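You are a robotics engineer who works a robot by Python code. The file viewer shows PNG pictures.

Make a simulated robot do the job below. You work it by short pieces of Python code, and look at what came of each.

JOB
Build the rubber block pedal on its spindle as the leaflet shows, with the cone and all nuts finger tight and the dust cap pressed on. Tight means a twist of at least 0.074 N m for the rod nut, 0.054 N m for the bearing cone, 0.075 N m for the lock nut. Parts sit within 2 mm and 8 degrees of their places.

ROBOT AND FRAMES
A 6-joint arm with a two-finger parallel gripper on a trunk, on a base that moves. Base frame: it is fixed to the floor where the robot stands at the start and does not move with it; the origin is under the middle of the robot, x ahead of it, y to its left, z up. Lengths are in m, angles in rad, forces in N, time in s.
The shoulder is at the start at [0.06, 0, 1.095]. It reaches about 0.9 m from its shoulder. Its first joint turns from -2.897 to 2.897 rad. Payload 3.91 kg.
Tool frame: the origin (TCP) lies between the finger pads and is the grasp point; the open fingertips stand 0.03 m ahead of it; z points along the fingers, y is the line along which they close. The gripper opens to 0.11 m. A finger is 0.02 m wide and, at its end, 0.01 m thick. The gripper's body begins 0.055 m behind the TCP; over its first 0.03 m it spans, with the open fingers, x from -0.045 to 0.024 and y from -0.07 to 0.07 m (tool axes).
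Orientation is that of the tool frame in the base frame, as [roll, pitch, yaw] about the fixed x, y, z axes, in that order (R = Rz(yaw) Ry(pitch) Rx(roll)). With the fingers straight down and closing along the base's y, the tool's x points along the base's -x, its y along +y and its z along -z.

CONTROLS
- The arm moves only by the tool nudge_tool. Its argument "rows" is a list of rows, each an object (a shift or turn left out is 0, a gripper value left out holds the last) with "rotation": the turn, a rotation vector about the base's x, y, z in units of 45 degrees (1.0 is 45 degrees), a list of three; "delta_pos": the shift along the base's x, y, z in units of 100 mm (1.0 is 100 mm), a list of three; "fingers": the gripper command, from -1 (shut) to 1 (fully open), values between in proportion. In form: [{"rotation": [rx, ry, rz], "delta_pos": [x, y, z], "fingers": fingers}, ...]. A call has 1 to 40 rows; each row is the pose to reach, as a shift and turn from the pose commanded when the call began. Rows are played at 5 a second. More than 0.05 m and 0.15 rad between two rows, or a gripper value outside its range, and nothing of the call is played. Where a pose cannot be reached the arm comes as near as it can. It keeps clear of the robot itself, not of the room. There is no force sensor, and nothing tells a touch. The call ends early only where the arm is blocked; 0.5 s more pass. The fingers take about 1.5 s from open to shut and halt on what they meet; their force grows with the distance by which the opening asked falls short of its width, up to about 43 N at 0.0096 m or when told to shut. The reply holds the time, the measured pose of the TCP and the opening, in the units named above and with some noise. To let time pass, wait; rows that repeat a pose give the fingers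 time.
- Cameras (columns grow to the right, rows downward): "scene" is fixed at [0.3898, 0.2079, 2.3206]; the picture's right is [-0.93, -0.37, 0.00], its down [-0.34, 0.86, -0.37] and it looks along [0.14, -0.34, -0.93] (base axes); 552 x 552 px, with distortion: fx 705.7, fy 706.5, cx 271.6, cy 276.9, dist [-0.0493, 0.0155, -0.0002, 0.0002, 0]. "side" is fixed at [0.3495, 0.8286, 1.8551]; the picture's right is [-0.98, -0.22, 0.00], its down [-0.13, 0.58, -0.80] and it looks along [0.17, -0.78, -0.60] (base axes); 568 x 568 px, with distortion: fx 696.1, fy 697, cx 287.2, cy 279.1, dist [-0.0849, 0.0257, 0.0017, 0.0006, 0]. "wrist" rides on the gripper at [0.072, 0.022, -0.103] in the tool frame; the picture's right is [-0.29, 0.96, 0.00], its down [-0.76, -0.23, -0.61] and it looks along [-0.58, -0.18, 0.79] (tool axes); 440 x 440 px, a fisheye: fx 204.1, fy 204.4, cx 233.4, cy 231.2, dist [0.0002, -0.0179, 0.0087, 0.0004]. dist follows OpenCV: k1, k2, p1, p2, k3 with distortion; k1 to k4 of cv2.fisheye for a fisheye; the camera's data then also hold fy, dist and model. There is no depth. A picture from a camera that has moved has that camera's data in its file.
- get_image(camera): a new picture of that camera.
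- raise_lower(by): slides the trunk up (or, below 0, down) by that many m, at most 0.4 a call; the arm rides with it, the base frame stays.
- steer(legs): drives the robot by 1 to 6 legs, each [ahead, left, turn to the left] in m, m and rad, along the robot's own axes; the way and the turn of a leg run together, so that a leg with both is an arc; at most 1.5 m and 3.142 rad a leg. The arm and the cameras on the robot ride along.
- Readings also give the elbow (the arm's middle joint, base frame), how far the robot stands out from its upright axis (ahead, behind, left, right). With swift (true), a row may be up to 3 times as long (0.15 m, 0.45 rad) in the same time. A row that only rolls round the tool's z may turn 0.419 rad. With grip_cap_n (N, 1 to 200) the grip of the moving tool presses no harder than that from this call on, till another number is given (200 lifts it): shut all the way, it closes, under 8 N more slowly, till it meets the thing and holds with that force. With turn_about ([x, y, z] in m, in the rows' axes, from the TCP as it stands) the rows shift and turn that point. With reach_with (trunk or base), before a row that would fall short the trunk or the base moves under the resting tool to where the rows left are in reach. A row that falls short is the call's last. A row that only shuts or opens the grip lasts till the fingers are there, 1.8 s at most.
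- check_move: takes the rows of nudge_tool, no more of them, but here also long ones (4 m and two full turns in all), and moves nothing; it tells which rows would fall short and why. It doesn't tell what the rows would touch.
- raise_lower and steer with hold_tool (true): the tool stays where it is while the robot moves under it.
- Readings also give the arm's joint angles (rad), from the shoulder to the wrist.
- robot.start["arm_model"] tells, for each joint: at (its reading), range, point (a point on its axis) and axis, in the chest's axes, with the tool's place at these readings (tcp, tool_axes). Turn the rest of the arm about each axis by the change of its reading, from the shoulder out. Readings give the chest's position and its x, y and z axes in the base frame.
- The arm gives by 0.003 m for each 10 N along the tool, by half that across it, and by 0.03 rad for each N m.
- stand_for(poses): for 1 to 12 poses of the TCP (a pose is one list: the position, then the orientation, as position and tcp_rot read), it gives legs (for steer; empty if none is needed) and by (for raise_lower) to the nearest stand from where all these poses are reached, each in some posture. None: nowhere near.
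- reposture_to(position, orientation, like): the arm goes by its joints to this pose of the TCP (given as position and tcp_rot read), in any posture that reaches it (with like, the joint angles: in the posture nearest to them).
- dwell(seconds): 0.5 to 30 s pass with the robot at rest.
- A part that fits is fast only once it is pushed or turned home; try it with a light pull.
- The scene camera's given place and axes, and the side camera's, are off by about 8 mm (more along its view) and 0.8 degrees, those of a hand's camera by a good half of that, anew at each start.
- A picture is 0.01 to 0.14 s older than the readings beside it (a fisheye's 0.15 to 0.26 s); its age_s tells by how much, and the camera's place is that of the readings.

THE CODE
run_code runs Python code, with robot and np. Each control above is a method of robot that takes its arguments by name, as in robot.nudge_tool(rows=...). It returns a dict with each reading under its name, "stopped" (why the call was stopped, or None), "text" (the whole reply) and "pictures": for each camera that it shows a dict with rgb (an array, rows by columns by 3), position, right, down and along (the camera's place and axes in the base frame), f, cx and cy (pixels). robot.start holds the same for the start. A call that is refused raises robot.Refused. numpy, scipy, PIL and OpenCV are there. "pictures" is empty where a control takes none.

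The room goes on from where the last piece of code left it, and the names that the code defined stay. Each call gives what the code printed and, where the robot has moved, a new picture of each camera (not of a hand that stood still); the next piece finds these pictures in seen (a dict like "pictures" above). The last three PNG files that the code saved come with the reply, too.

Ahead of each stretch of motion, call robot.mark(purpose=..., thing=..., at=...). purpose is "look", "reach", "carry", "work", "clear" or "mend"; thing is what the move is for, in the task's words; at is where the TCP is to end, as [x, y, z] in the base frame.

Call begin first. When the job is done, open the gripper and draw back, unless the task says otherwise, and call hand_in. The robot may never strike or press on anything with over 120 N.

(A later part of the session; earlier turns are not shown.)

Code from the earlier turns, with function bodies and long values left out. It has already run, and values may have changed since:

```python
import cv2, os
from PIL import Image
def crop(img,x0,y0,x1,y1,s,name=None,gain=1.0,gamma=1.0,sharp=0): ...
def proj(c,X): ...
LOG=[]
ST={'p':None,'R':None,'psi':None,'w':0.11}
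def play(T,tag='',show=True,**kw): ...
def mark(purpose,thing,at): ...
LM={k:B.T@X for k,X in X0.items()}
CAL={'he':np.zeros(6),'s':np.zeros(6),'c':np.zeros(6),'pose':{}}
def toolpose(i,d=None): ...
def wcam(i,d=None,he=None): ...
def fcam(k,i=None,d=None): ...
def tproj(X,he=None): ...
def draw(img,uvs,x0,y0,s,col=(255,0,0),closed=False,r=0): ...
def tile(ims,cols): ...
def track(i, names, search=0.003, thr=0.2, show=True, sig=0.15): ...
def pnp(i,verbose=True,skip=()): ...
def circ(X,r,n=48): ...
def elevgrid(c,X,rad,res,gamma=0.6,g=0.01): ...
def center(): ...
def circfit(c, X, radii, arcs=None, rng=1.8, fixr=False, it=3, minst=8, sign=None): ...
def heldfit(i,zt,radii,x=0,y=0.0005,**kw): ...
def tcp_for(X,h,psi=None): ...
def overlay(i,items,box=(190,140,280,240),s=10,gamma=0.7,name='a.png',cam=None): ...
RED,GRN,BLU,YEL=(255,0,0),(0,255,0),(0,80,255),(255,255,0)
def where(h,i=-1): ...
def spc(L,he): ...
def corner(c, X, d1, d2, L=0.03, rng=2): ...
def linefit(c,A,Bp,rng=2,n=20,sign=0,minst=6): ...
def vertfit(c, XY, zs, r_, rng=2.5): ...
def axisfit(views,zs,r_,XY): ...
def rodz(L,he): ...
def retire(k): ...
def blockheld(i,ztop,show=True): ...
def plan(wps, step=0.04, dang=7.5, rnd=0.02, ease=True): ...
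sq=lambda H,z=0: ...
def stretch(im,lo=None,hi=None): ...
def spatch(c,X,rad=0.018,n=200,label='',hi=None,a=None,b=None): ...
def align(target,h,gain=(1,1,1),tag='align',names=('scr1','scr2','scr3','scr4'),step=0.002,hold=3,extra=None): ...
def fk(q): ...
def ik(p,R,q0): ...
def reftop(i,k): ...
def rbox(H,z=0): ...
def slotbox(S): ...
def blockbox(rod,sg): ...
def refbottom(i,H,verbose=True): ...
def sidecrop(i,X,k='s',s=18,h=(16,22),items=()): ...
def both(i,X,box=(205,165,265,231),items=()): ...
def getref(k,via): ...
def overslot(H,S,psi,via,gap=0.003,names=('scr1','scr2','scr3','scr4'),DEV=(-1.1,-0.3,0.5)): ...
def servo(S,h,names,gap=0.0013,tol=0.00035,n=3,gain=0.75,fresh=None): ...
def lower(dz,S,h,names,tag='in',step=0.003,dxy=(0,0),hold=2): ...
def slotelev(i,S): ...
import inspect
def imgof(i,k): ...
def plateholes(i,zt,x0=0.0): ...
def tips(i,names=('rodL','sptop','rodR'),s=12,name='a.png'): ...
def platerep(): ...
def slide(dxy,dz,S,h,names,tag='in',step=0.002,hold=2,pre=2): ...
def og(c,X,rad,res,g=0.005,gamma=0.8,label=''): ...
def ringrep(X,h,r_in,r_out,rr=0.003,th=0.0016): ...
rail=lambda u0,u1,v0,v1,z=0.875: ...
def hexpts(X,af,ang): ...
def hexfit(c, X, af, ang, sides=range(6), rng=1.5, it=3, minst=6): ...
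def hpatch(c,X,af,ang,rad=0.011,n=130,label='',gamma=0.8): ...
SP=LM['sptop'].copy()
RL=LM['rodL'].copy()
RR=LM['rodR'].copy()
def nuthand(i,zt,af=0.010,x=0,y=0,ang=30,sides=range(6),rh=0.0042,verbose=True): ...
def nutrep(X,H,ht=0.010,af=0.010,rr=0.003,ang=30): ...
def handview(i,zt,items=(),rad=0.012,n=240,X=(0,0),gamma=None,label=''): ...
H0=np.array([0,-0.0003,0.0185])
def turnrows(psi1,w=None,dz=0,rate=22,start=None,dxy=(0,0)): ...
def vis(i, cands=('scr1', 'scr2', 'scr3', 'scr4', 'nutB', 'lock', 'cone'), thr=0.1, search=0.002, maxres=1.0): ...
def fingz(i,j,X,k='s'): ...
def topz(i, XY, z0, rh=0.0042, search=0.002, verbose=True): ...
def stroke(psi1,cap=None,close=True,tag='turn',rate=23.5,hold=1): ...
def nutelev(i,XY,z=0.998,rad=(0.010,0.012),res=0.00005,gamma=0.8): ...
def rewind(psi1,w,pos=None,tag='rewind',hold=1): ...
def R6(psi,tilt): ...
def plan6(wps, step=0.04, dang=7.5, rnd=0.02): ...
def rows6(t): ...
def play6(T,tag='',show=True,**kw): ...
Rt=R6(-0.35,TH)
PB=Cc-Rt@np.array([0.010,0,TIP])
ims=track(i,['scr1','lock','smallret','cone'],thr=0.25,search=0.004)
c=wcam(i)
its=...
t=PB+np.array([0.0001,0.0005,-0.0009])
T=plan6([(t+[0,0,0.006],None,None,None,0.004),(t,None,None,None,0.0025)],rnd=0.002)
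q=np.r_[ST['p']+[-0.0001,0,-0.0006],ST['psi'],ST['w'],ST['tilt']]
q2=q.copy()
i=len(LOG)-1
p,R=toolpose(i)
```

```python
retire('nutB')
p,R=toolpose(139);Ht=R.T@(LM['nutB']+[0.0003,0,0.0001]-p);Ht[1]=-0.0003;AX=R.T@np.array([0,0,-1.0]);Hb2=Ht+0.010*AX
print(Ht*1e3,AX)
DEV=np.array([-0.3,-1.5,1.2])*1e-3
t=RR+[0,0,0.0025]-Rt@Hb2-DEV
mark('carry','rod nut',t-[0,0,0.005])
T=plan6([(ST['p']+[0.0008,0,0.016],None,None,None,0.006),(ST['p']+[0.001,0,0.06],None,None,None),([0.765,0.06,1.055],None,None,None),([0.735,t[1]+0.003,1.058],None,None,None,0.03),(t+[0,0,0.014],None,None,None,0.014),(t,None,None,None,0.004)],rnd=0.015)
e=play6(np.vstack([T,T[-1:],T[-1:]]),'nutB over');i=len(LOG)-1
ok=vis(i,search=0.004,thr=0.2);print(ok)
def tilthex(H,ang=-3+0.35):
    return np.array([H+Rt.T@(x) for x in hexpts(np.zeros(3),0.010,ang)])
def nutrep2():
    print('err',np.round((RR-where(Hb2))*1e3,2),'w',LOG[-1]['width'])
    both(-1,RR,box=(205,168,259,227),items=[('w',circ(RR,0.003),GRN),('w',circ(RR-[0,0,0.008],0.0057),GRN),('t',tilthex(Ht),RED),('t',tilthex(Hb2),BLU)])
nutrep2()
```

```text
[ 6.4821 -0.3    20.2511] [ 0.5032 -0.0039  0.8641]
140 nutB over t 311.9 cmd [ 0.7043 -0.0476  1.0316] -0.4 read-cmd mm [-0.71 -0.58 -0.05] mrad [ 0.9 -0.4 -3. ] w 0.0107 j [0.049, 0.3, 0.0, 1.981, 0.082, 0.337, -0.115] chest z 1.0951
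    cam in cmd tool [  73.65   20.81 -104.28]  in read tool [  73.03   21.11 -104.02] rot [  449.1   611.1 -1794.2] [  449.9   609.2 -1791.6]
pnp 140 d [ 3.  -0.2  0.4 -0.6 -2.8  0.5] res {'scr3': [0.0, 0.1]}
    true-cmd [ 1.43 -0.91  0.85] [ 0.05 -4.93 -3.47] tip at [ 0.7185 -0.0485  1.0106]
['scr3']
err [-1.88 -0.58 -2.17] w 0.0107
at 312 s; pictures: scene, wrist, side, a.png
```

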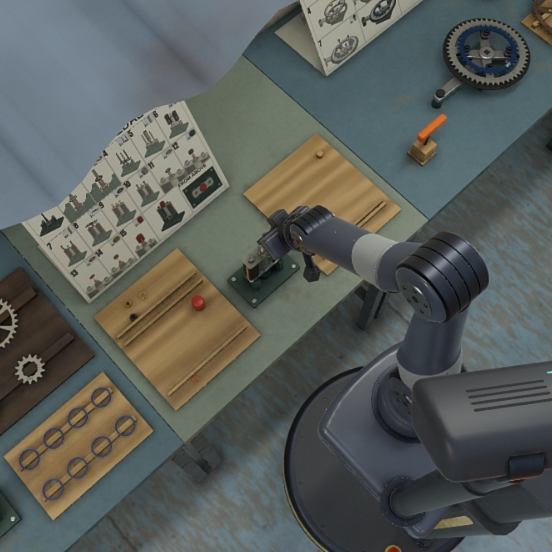

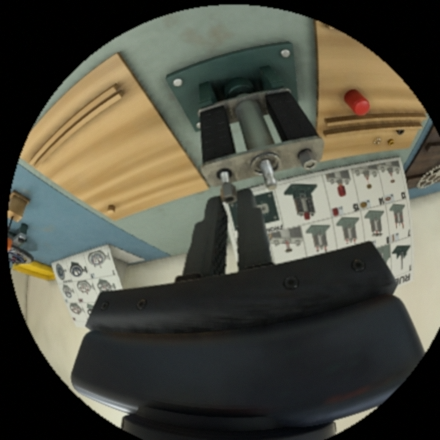

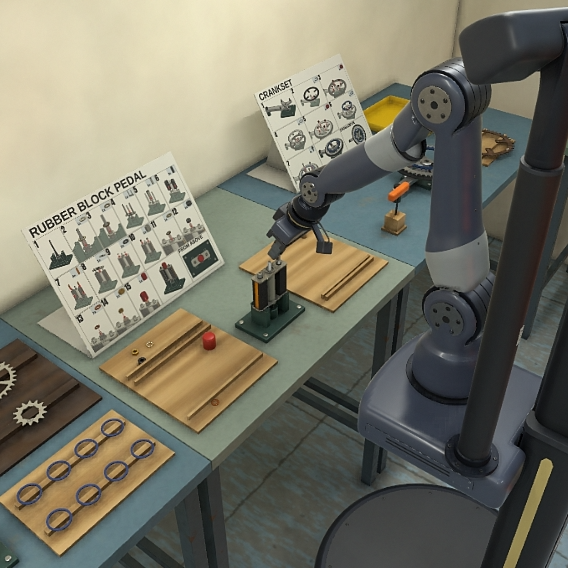

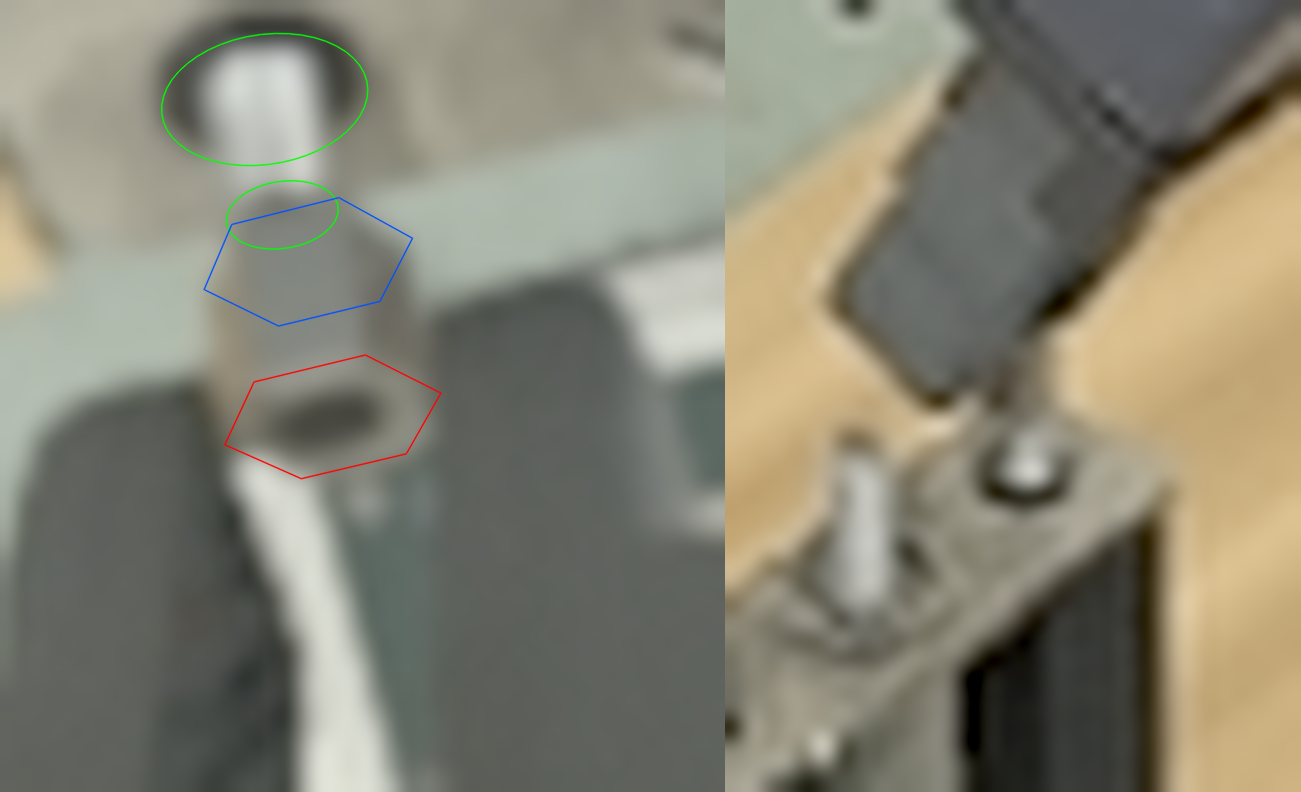

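```python
i=140
ims=track(i,['scr2','scr3','lock'],thr=0.3,search=0.003)
ims+=tips(i,('sptop','rodR'))
Image.fromarray(tile(ims,5)).save('b.png')
print('err',np.round((RR-where(Hb2))*1e3,2))
def enh(i,box,s,lo=None,hi=None):
    x0,y0,x1,y1=box;im=np.asarray(wcam(i)['rgb'][y0:y1,x0:x1],np.float32);im=cv2.resize(im,None,fx=s,fy=s,interpolation=cv2.INTER_LANCZOS4)
    lo=np.percentile(im,1) if lo is None else lo;hi=np.percentile(im,92) if hi is None else hi
    return np.clip((im-lo)/(hi-lo)*255,0,255).astype(np.uint8)
box=(213,172,245,208);s=22
a=[enh(j,box,s) for j in (139,140)]
b=a[1].copy()
for P,col in ((tilthex(Ht),RED),(tilthex(Hb2),BLU)):draw(b,tproj(P),box[0],box[1],s,col,closed=True)
Image.fromarray(np.hstack(a+[b])).save('a.png')
```

```text
pnp 140 d [ 3.1 -0.4  0.5  0.3 -3.4 -1.1] res {'scr2': [-0.0, 0.2], 'scr3': [-0.0, -0.0], 'lock': [0.0, 0.0]}
    true-cmd [ 1.52 -1.1   0.96] [ 0.92 -5.6  -5.08] tip at [ 0.7186 -0.0487  1.0108]
err [-1.99 -0.41 -2.28]
at 312 s; pictures: b.png
```

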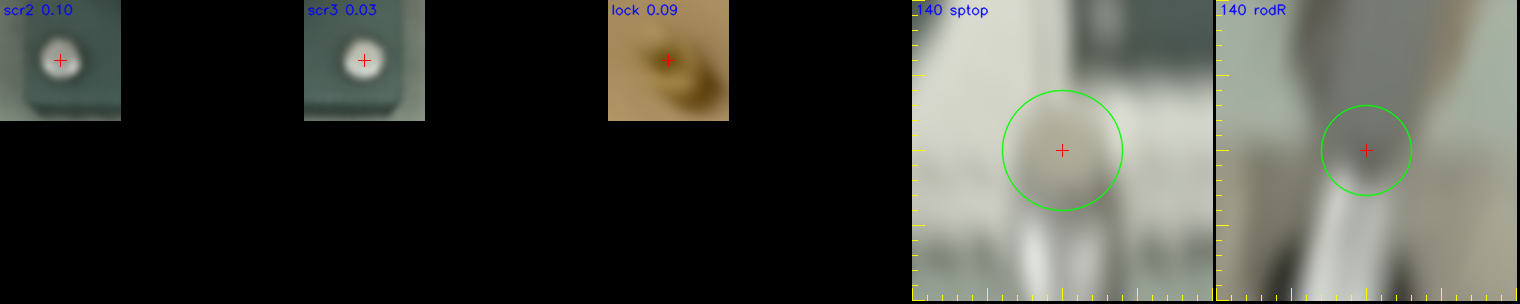

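```python
s=17
a=[enh(j,box,s) for j in (139,140)]
b=a[1].copy()
for P,col in ((tilthex(Ht),RED),(tilthex(Hb2),BLU)):draw(b,tproj(P),box[0],box[1],s,col,closed=True)
Image.fromarray(np.hstack(a+[b])).save('a.png')
c=fcam('s',140)
print(proj(c,where(Hb2)),proj(c,RR),proj(c,where(Ht)))
pp,RRr=toolpose(140)
Image.fromarray(sidecrop(140,RR+[0,0,0.005],s=32,h=(12,12),items=[(np.array([pp+RRr@x for x in tilthex(Ht)]),RED),(np.array([pp+RRr@x for x in tilthex(Hb2)]),BLU),(circ(RR,0.003),GRN),(circ(RR-[0,0,0.008],0.0057),GRN)])).save('b.png')
```

```text
[[277.2739 258.2964]] [[278.1445 259.4108]] [[277.2236 254.4431]]
at 312 s; pictures: a.png, b.png
```

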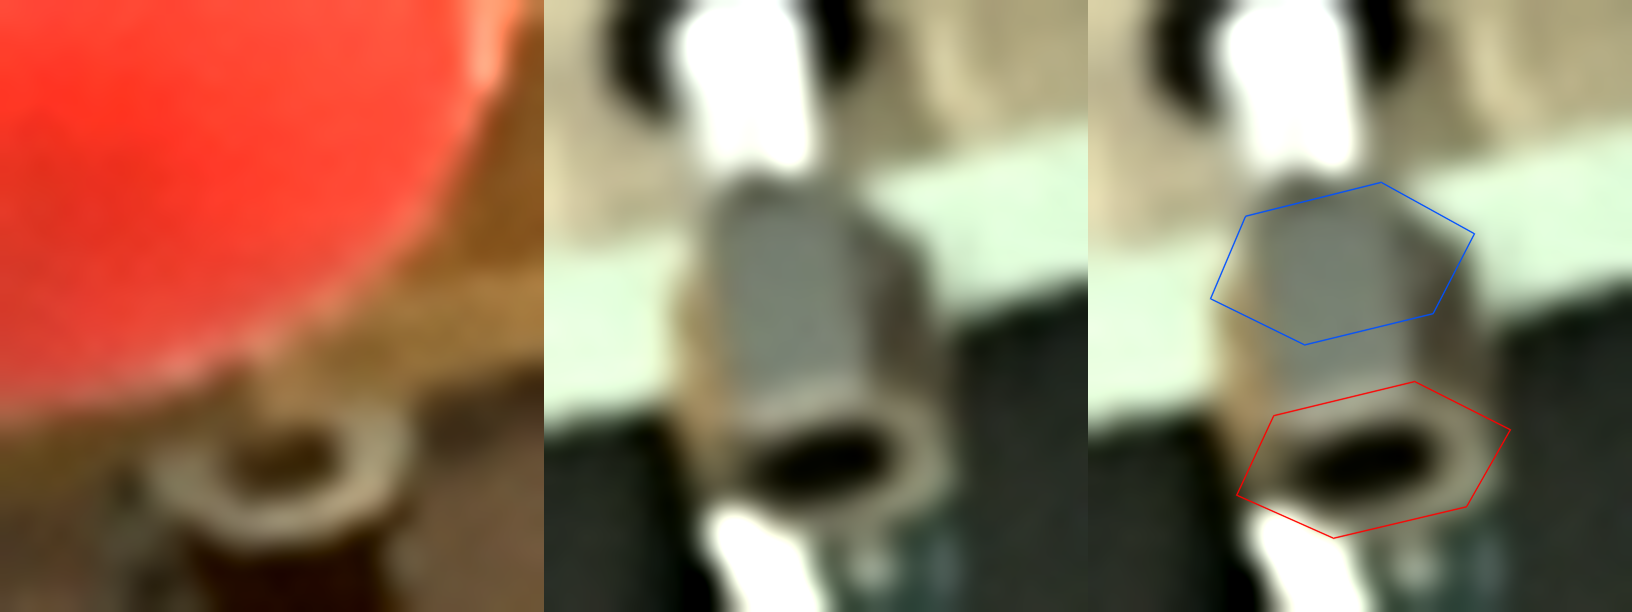

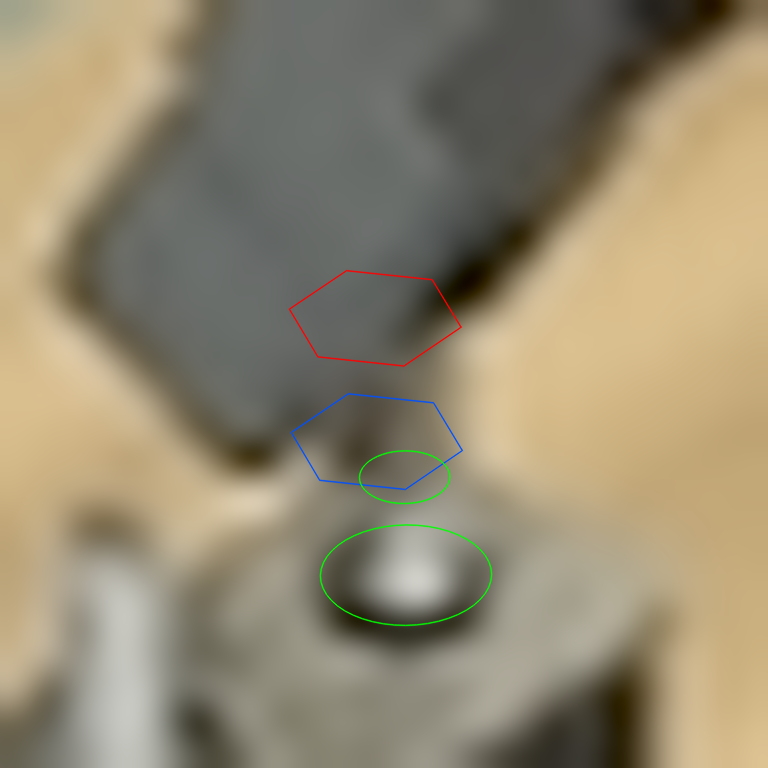

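```python
Ht[1]=-0.0004;Hb2=Ht+0.010*AX
def slide6(dxy,dz,names,tag='in',step=0.002,hold=2,pre=1):
    q=np.r_[ST['p'],ST['psi'],ST['w'],ST['tilt']];q[:2]+=dxy
    T=[q.copy()]*pre;n=max(1,int(np.ceil(abs(dz)/step)))
    for k in range(1,n+1):
        a=q.copy();a[2]-=dz*k/n;T.append(a)
    T+=[T[-1]]*hold
    play6(np.array(T),tag,show=False);CAL['pose'][len(LOG)-1]=CAL['pose'][len(LOG)-2].copy()
    track(-1,list(names),thr=0.3,search=0.002)
ST6=['scr2','scr3','lock']
slide6([-0.0015,-0.0004],0.0008,ST6,hold=3)
nutrep2()
```

```text
pnp 141 d [ 2.7 -0.1  0.6  1.2 -3.6 -1.2] res {'scr2': [0.0, 0.2], 'scr3': [-0.0, -0.0], 'lock': [0.0, 0.0]}
    true-cmd [ 1.18 -1.01  1.28] [ 0.93 -5.99 -4.94] tip at [ 0.7167 -0.0491  1.0103]
err [-0.16  0.01 -1.81] w 0.0107
at 313 s; pictures: scene, wrist, side, a.png
```

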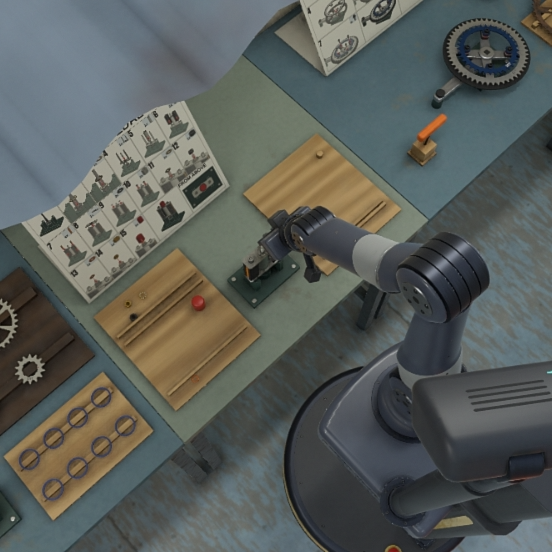

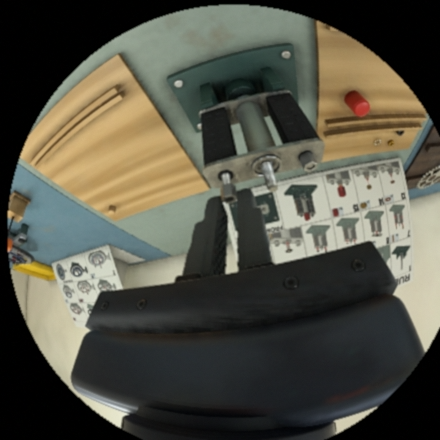

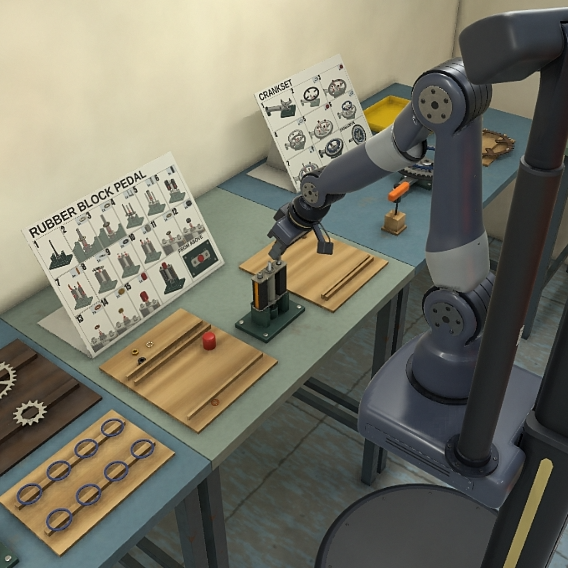

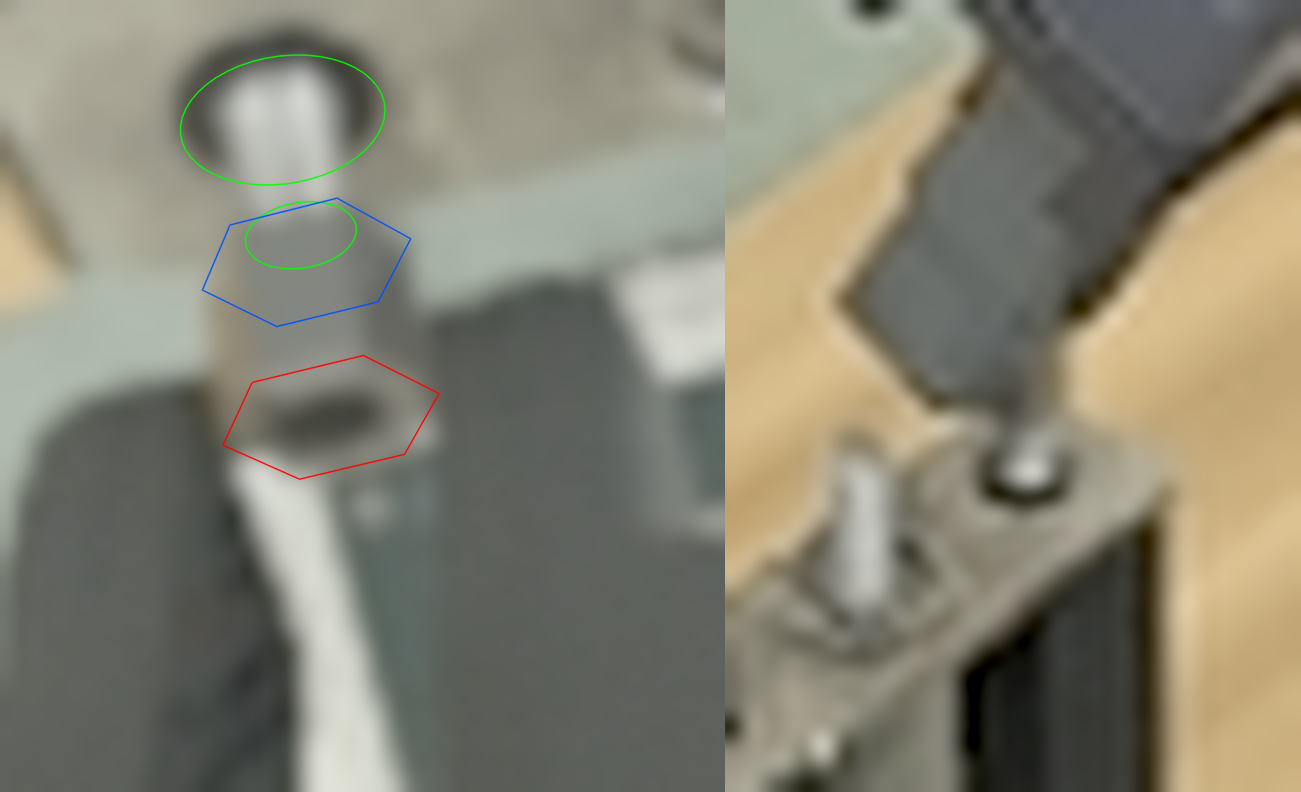

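```python
slide6([0.0,0.0],0.0044,ST6,hold=2,pre=0,step=0.0015)
nutrep2()
```

```text
pnp 142 d [ 2.7 -0.4  0.9  0.6 -3.9 -0.8] res {'scr2': [0.0, 0.1], 'scr3': [-0.0, 0.0], 'lock': [0.0, 0.0]}
    true-cmd [ 1.39 -0.75  1.75] [-0.09 -6.41 -4.51] tip at [ 0.7169 -0.0488  1.0064]
err [-0.38 -0.23  2.12] w 0.0107
at 314 s; pictures: scene, wrist, side, a.png
```

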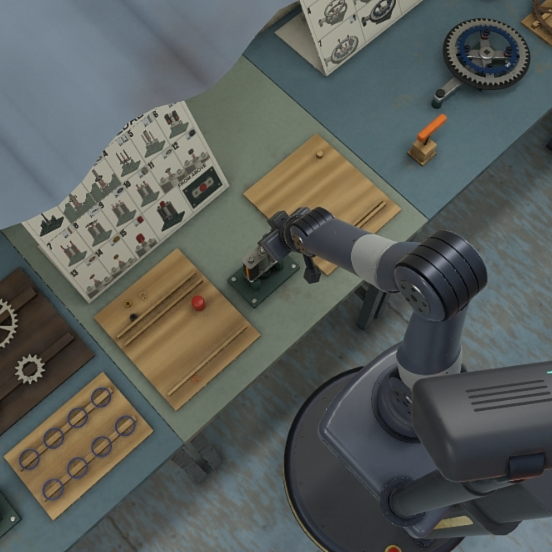

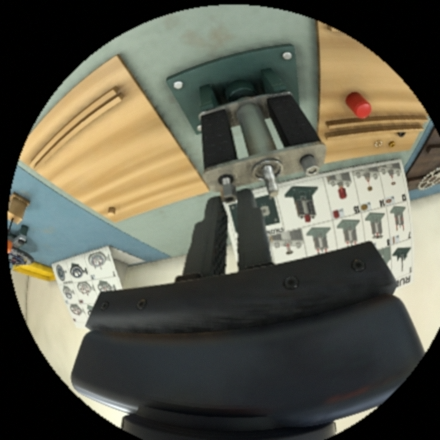

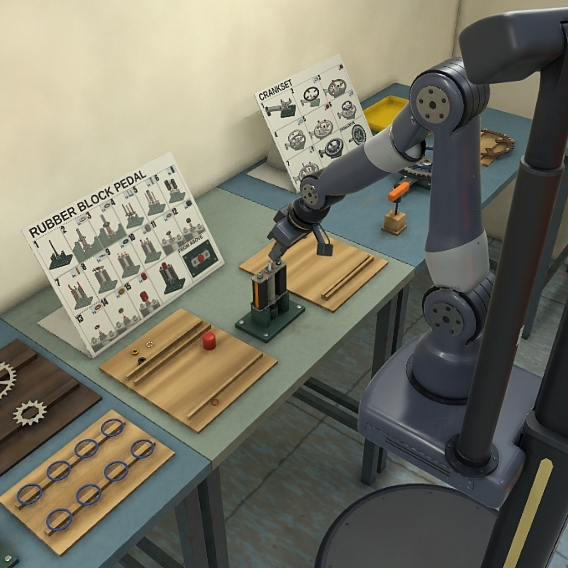

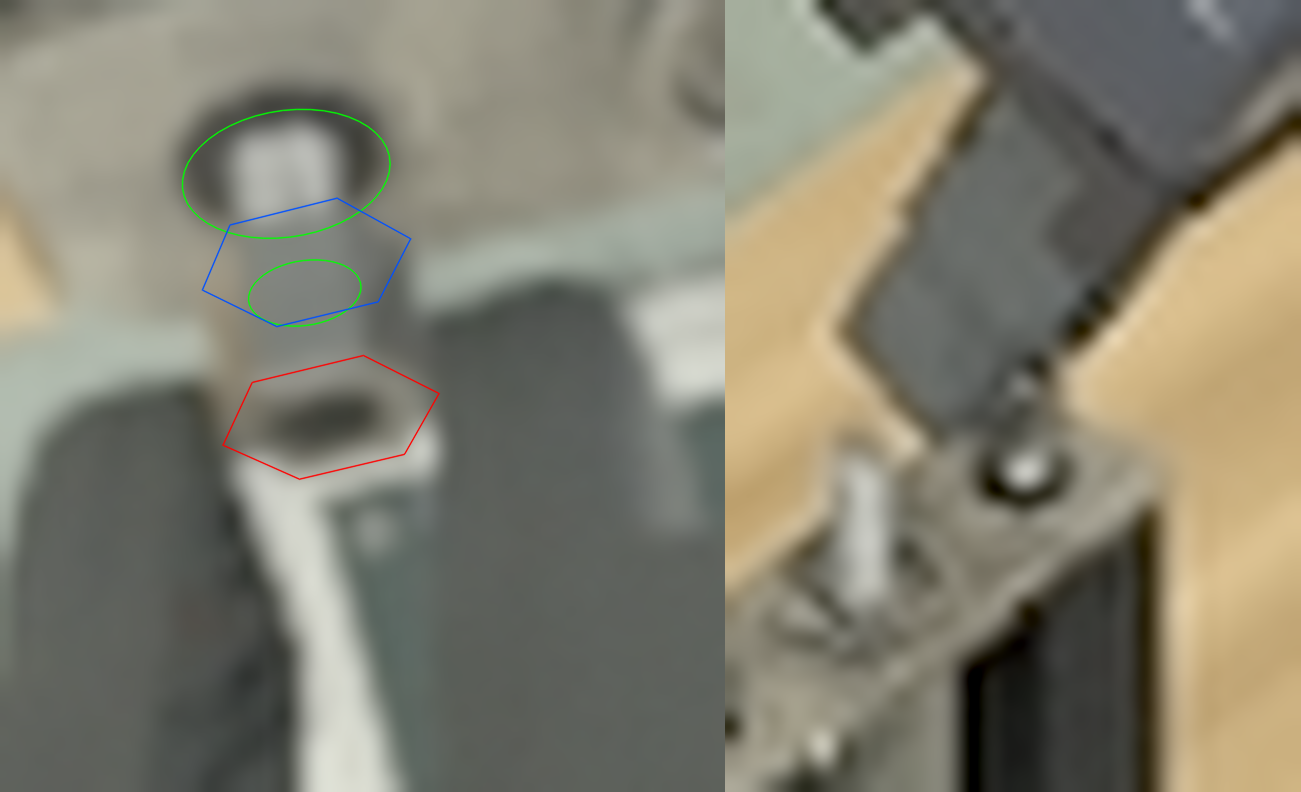

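```python
slide6([-0.0001,0.0],0.0026,ST6,hold=2,pre=0,step=0.0013)
nutrep2()
```

```text
pnp 143 d [ 2.1  0.2  1.   3.2 -3.   0.2] res {'scr2': [0.0, 0.4], 'scr3': [-0.0, -0.1], 'lock': [0.1, -0.1]}
    true-cmd [ 0.92 -0.96  1.54] [ 1.71 -5.47 -3.49] tip at [ 0.7164 -0.049   1.0035]
err [ 0.21 -0.07  4.94] w 0.0107
at 315 s; pictures: scene, wrist, side, a.png
```

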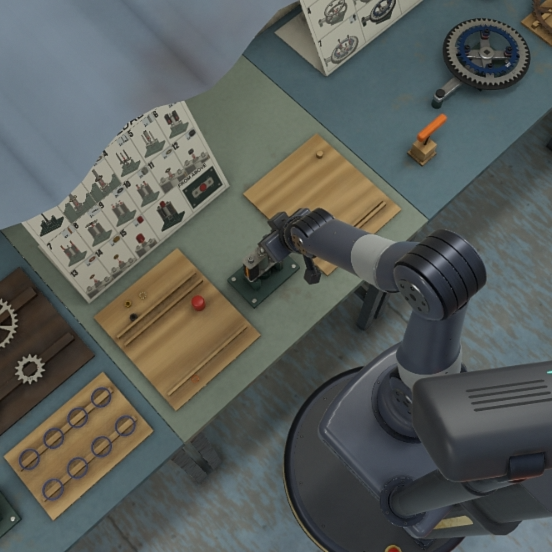

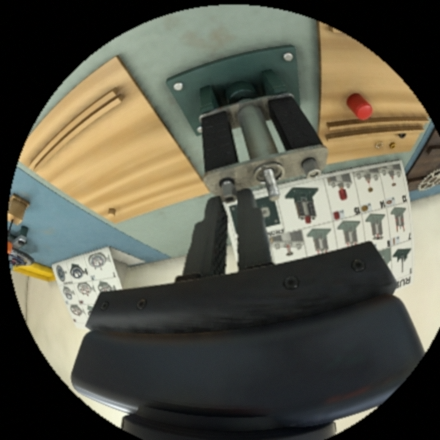

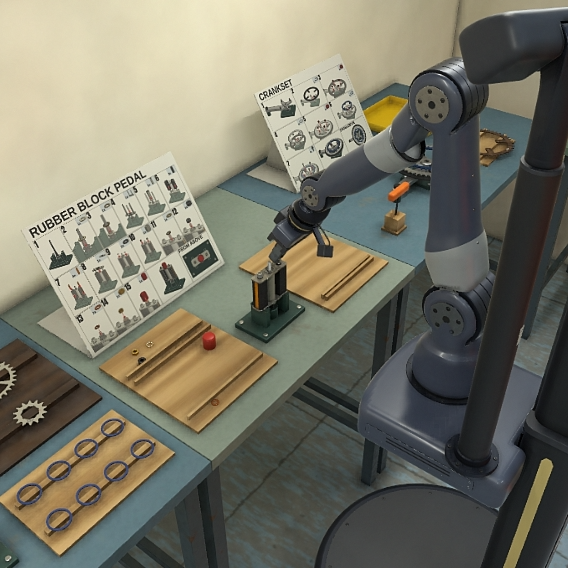

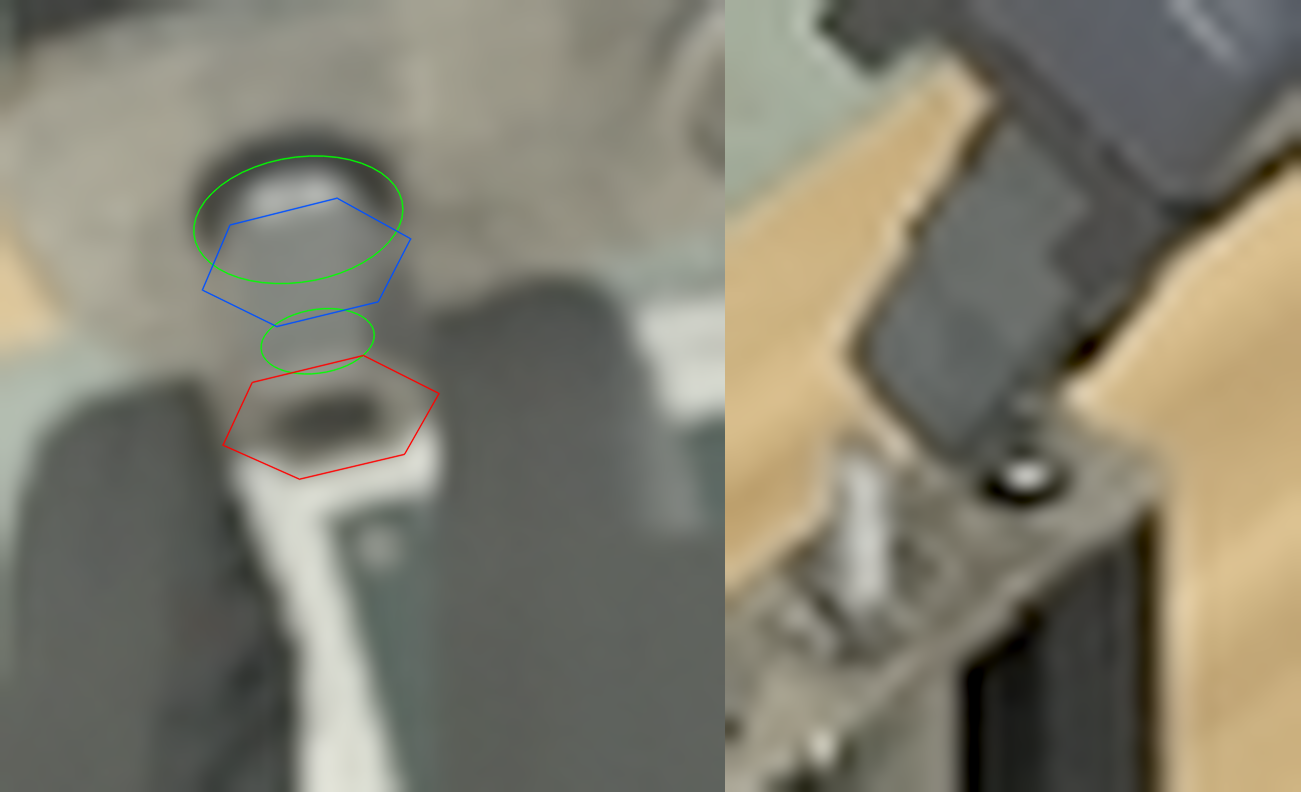

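```python
mark('reach','rod nut',[RR[0],RR[1],1.023])
q=np.r_[ST['p'],ST['psi'],0.019,ST['tilt']]
e=play6(np.array([q,q,q]),'nutB release',show=False);i6=len(LOG)-1
CAL['pose'][i6]=CAL['pose'][i6-1].copy();track(-1,ST6,thr=0.3,search=0.002)
nutrep2()
```

```text
pnp 144 d [ 2.2 -0.   0.4  1.5 -3.1 -0.3] res {'scr2': [-0.0, 0.3], 'scr3': [-0.0, -0.1], 'lock': [0.1, -0.0]}
    true-cmd [ 1.55 -0.16  1.29] [ 0.45 -4.16 -4.05] tip at [ 0.717  -0.0482  1.0033]
err [-0.37 -0.84  5.2 ] w 0.0187
at 316 s; pictures: scene, wrist, side, a.png
```

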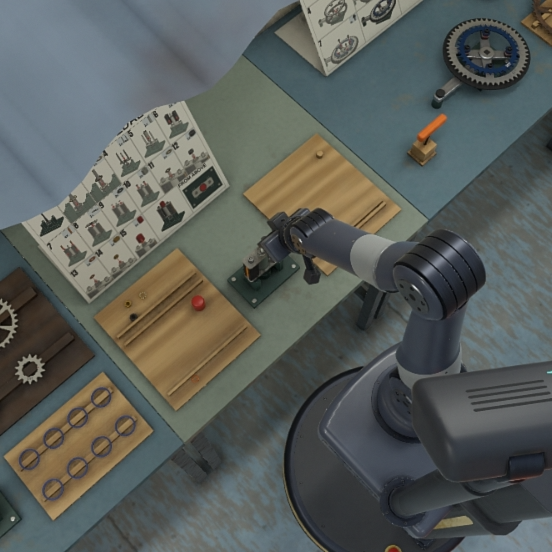

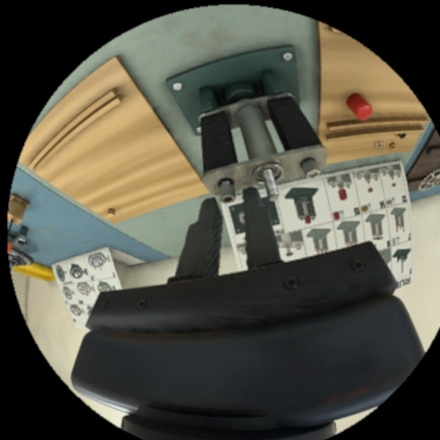

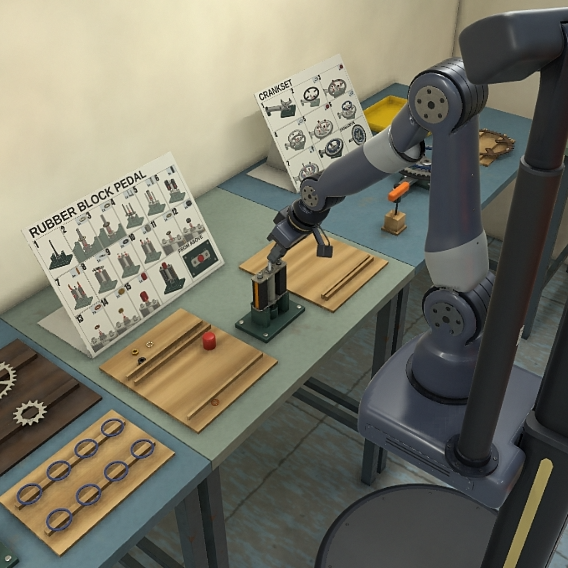

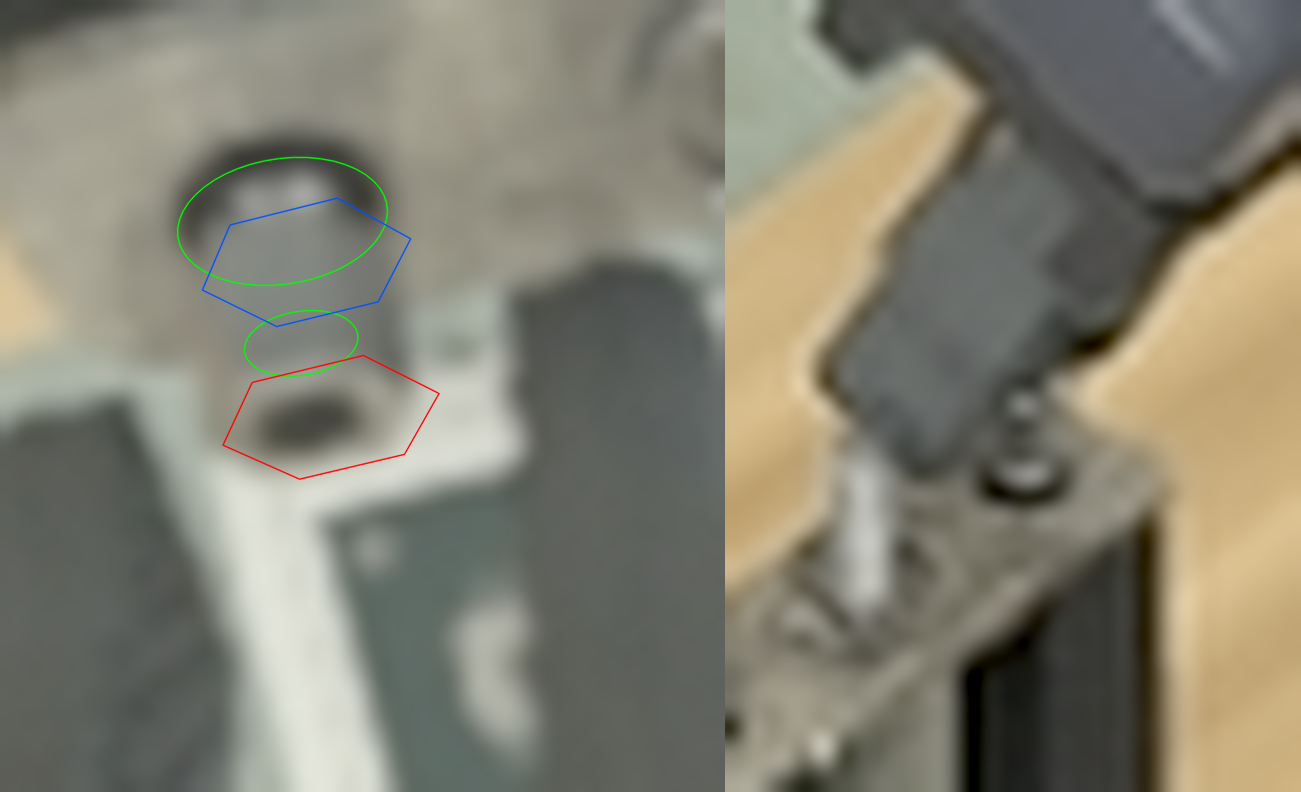

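```python
c=wcam(144)
Image.fromarray(np.hstack([elevgrid(c,np.r_[X[:2],0.998],(0.016,0.020),0.00006,0.7,g=0.002) for X in (RL,SP,RR)])).save('a.png')
Image.fromarray(crop(wcam(144)['rgb'],185,70,345,210,8,gamma=0.7)).save('b.png')
```

```text
at 316 s; pictures: a.png, b.png
```

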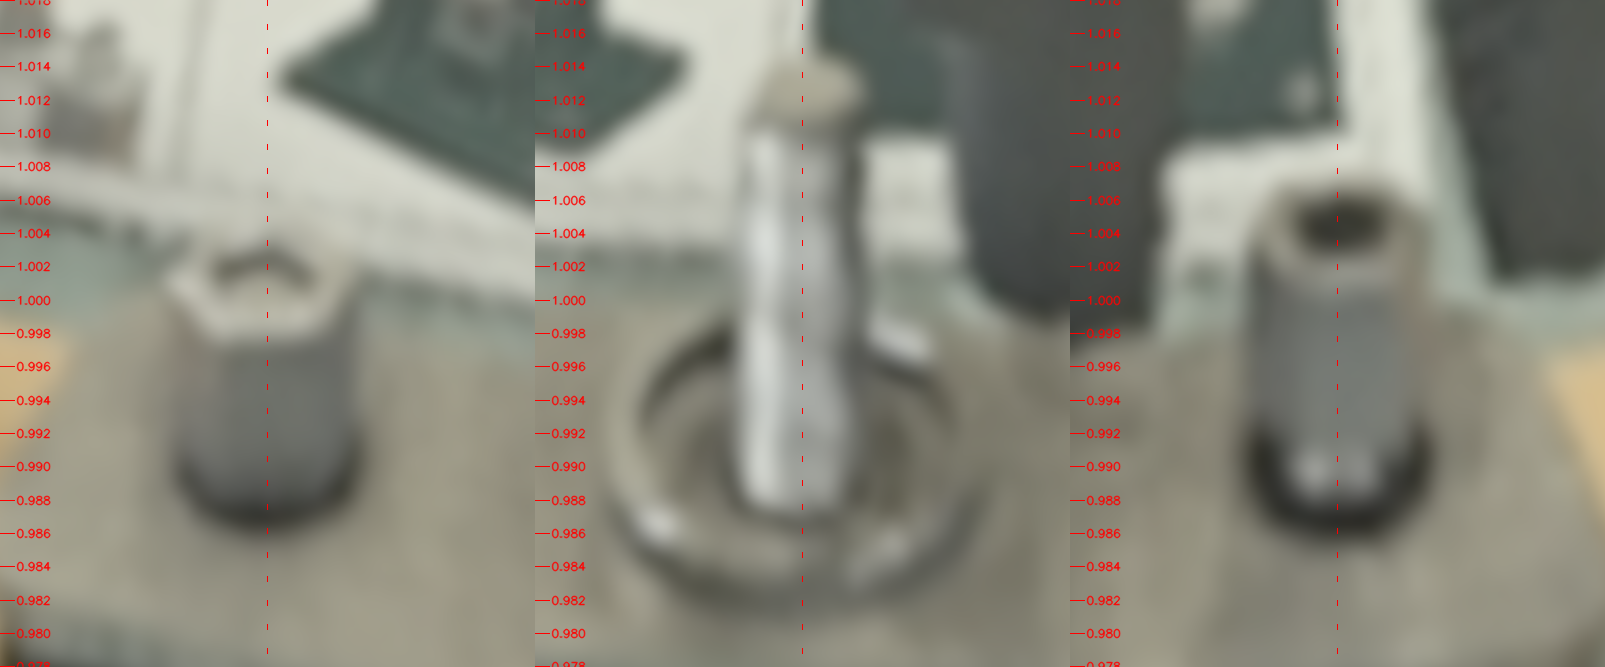

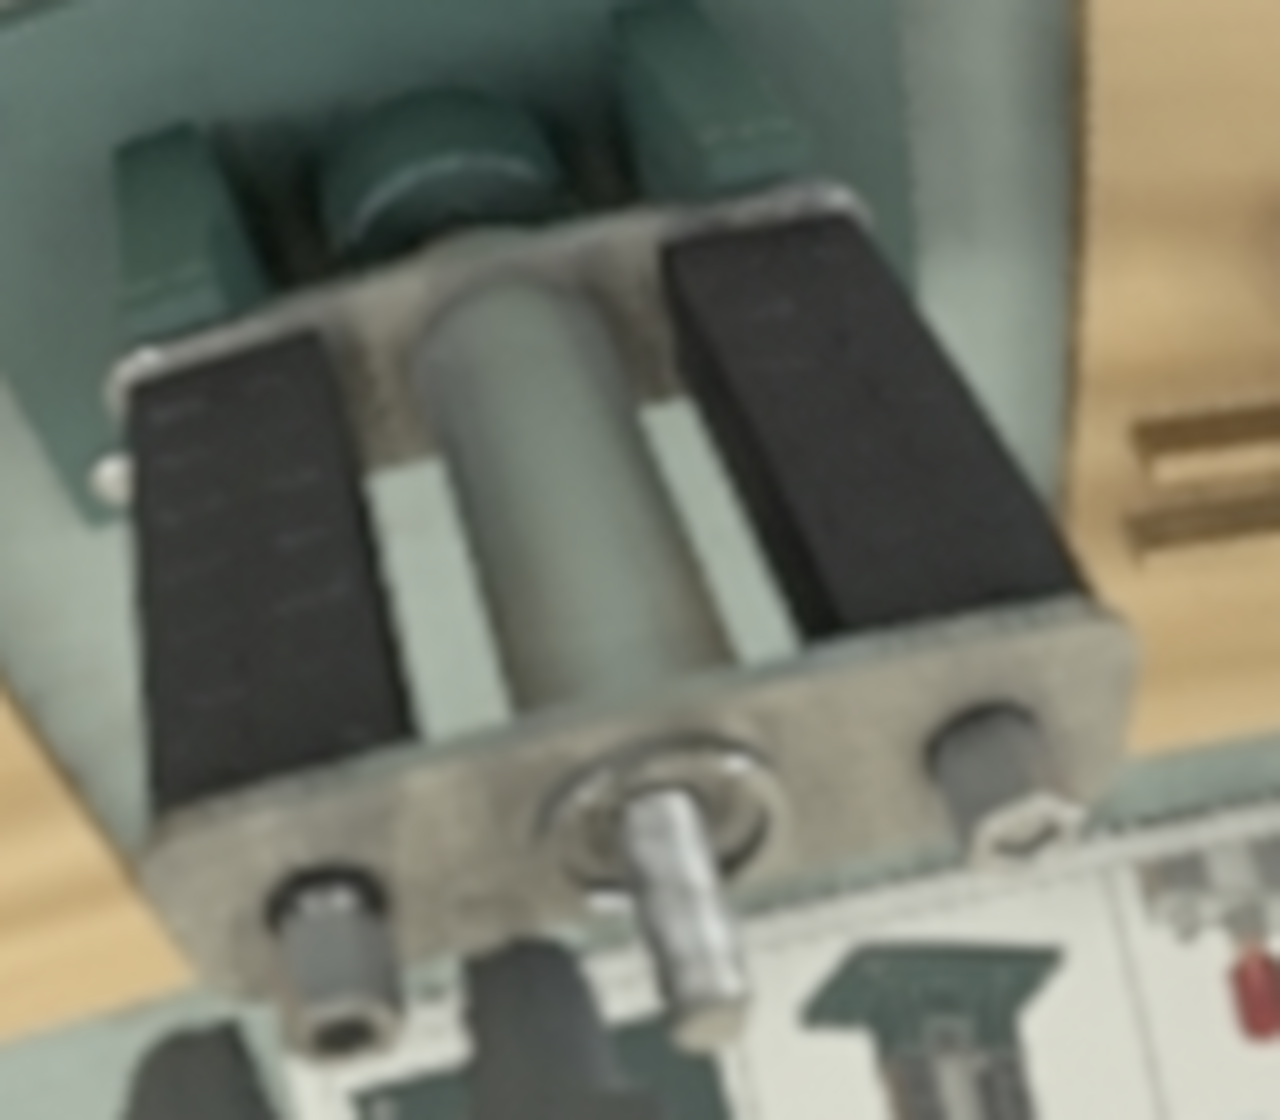

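```python
pu=np.array([0.7097,-0.0487,1.0218])
T=plan6([(pu,None,None,0.0,0.004)],dang=6)
R_=turnrows(147,start=np.r_[pu,ST['psi'],0.019],rate=23.5);R_=np.c_[R_,np.zeros(len(R_))]
e=play6(np.vstack([T,R_,R_[-1:],R_[-1:]]),'upright');i=len(LOG)-1
vis(-1);print('nut off axis',np.round((RR-where(np.array([0,-0.0003,0.024])))*1e3,2))
Image.fromarray(handview(i,0.0185,[(hexpts(H0,0.010,30),RED)],gamma=0.8,rad=0.016)).save('a.png')
```

```text
145 upright t 319.7 cmd [ 0.7097 -0.0487  1.0218] 147.0 read-cmd mm [-1.57 -1.34  1.2 ] mrad [ 2.2 -1.4  3. ] w 0.0187 j [0.038, 0.503, 0.0, 1.614, 0.002, 1.025, -2.616] chest z 1.0951
    cam in cmd tool [  71.66   24.01 -103.6 ]  in read tool [  72.18   21.99 -102.46] rot [  447.1   607.7 -1786.7] [  448.1   606.4 -1790.5]
pnp 145 d [-0.6 -0.  -0.3 -0.9  1.7 -0.3] res {'scr1': [0.1, -0.1], 'scr3': [0.0, 0.1], 'scr4': [-0.1, 0.1]}
    true-cmd [-2.2  -1.67  0.92] [1.92 0.33 2.75] tip at [ 0.7075 -0.0503  0.9975]
nut off axis [0.84 0.71 0.75]
at 320 s; pictures: scene, wrist, side, a.png
```

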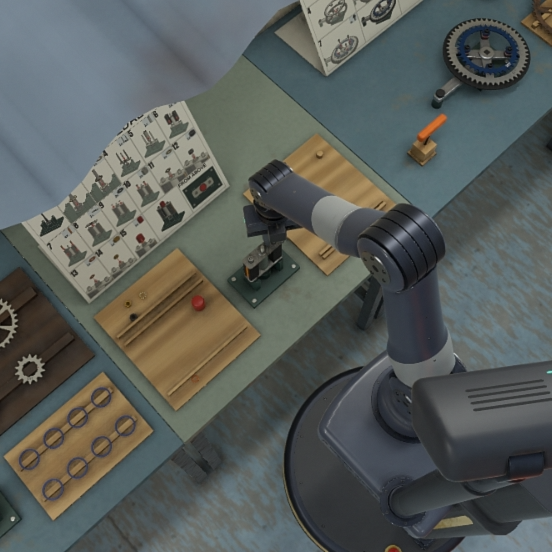

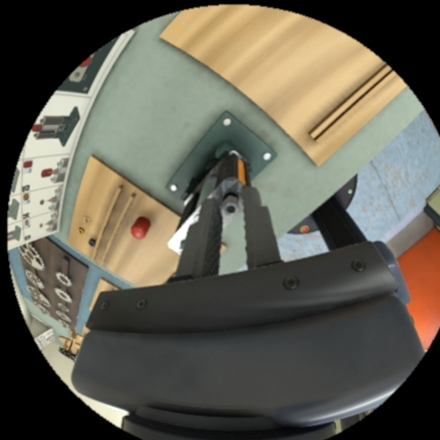

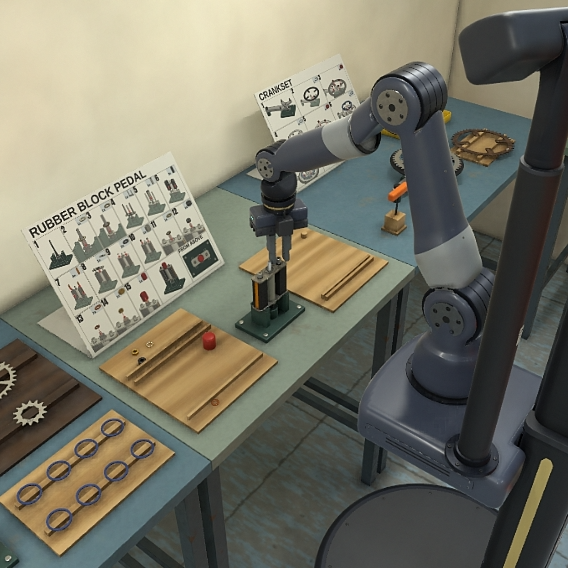

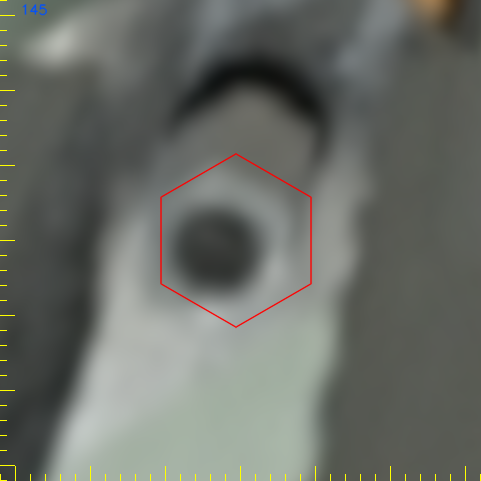

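```python
mark('work','rod nut',[RR[0],RR[1],1.020])
q=np.r_[ST['p']+[0.0005,0.0005,0],ST['psi'],ST['w']];q2=q.copy();q2[4]=0;q3=q2.copy();q3[2]-=0.0025
R_=turnrows(-153,start=q3,rate=23.5)
e=play(np.vstack([q,q2,q2,q3,R_,R_[-1:],R_[-1:]]),'nutB turn',grip_cap_n=20)
vis(-1)
rewind(147,0.017,pos=[0.7100,-0.0484,1.0212],hold=2);j1_=len(LOG)-1
vis(-1);topz(-1,RR,1.0035);topz(145,RR,1.0043)
Image.fromarray(np.hstack([nutelev(i,RR,z=0.996,rad=(0.010,0.016),res=0.00006) for i in (145,j1_)])).save('a.png')
```

```text
146 nutB turn t 324.2 cmd [ 0.7102 -0.0482  1.0193] -153.0 read-cmd mm [-1.52 -1.36  1.6 ] mrad [ 0.1 -1.1 -5.2] w 0.0093 j [0.035, 0.508, 0.0, 1.611, 0.0, 1.021, 2.63] chest z 1.0951
    cam in cmd tool [  68.78   21.81 -104.4 ]  in read tool [  70.96   20.96 -102.72] rot [  447.5   605.  -1794.4] [  449.3   604.4 -1789.1]
pnp 146 d [ 0.6  0.1 -0.5  0.1 -1.1  1.4] res {'scr1': [0.1, 0.1], 'scr4': [-0.1, -0.2]}
    true-cmd [-1.41 -1.38  1.23] [-0.06 -1.94 -2.71] tip at [ 0.7088 -0.0496  0.9953]
pnp 147 d [-0.3 -0.3  0.4 -0.5  0.5  0.3] res {'scr1': [-0.1, 0.0], 'scr3': [0.2, -0.1], 'scr4': [-0.0, 0.1]}
    true-cmd [-1.64 -2.05  0.43] [-3.95  4.87 -0.22] tip at [ 0.7082 -0.0505  0.9964]
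   top z 1.0035 side miss 0.16 f 0.079
   top z 1.0058 side miss 0.09 f 0.065
at 328 s; pictures: scene, wrist, side, a.png
```

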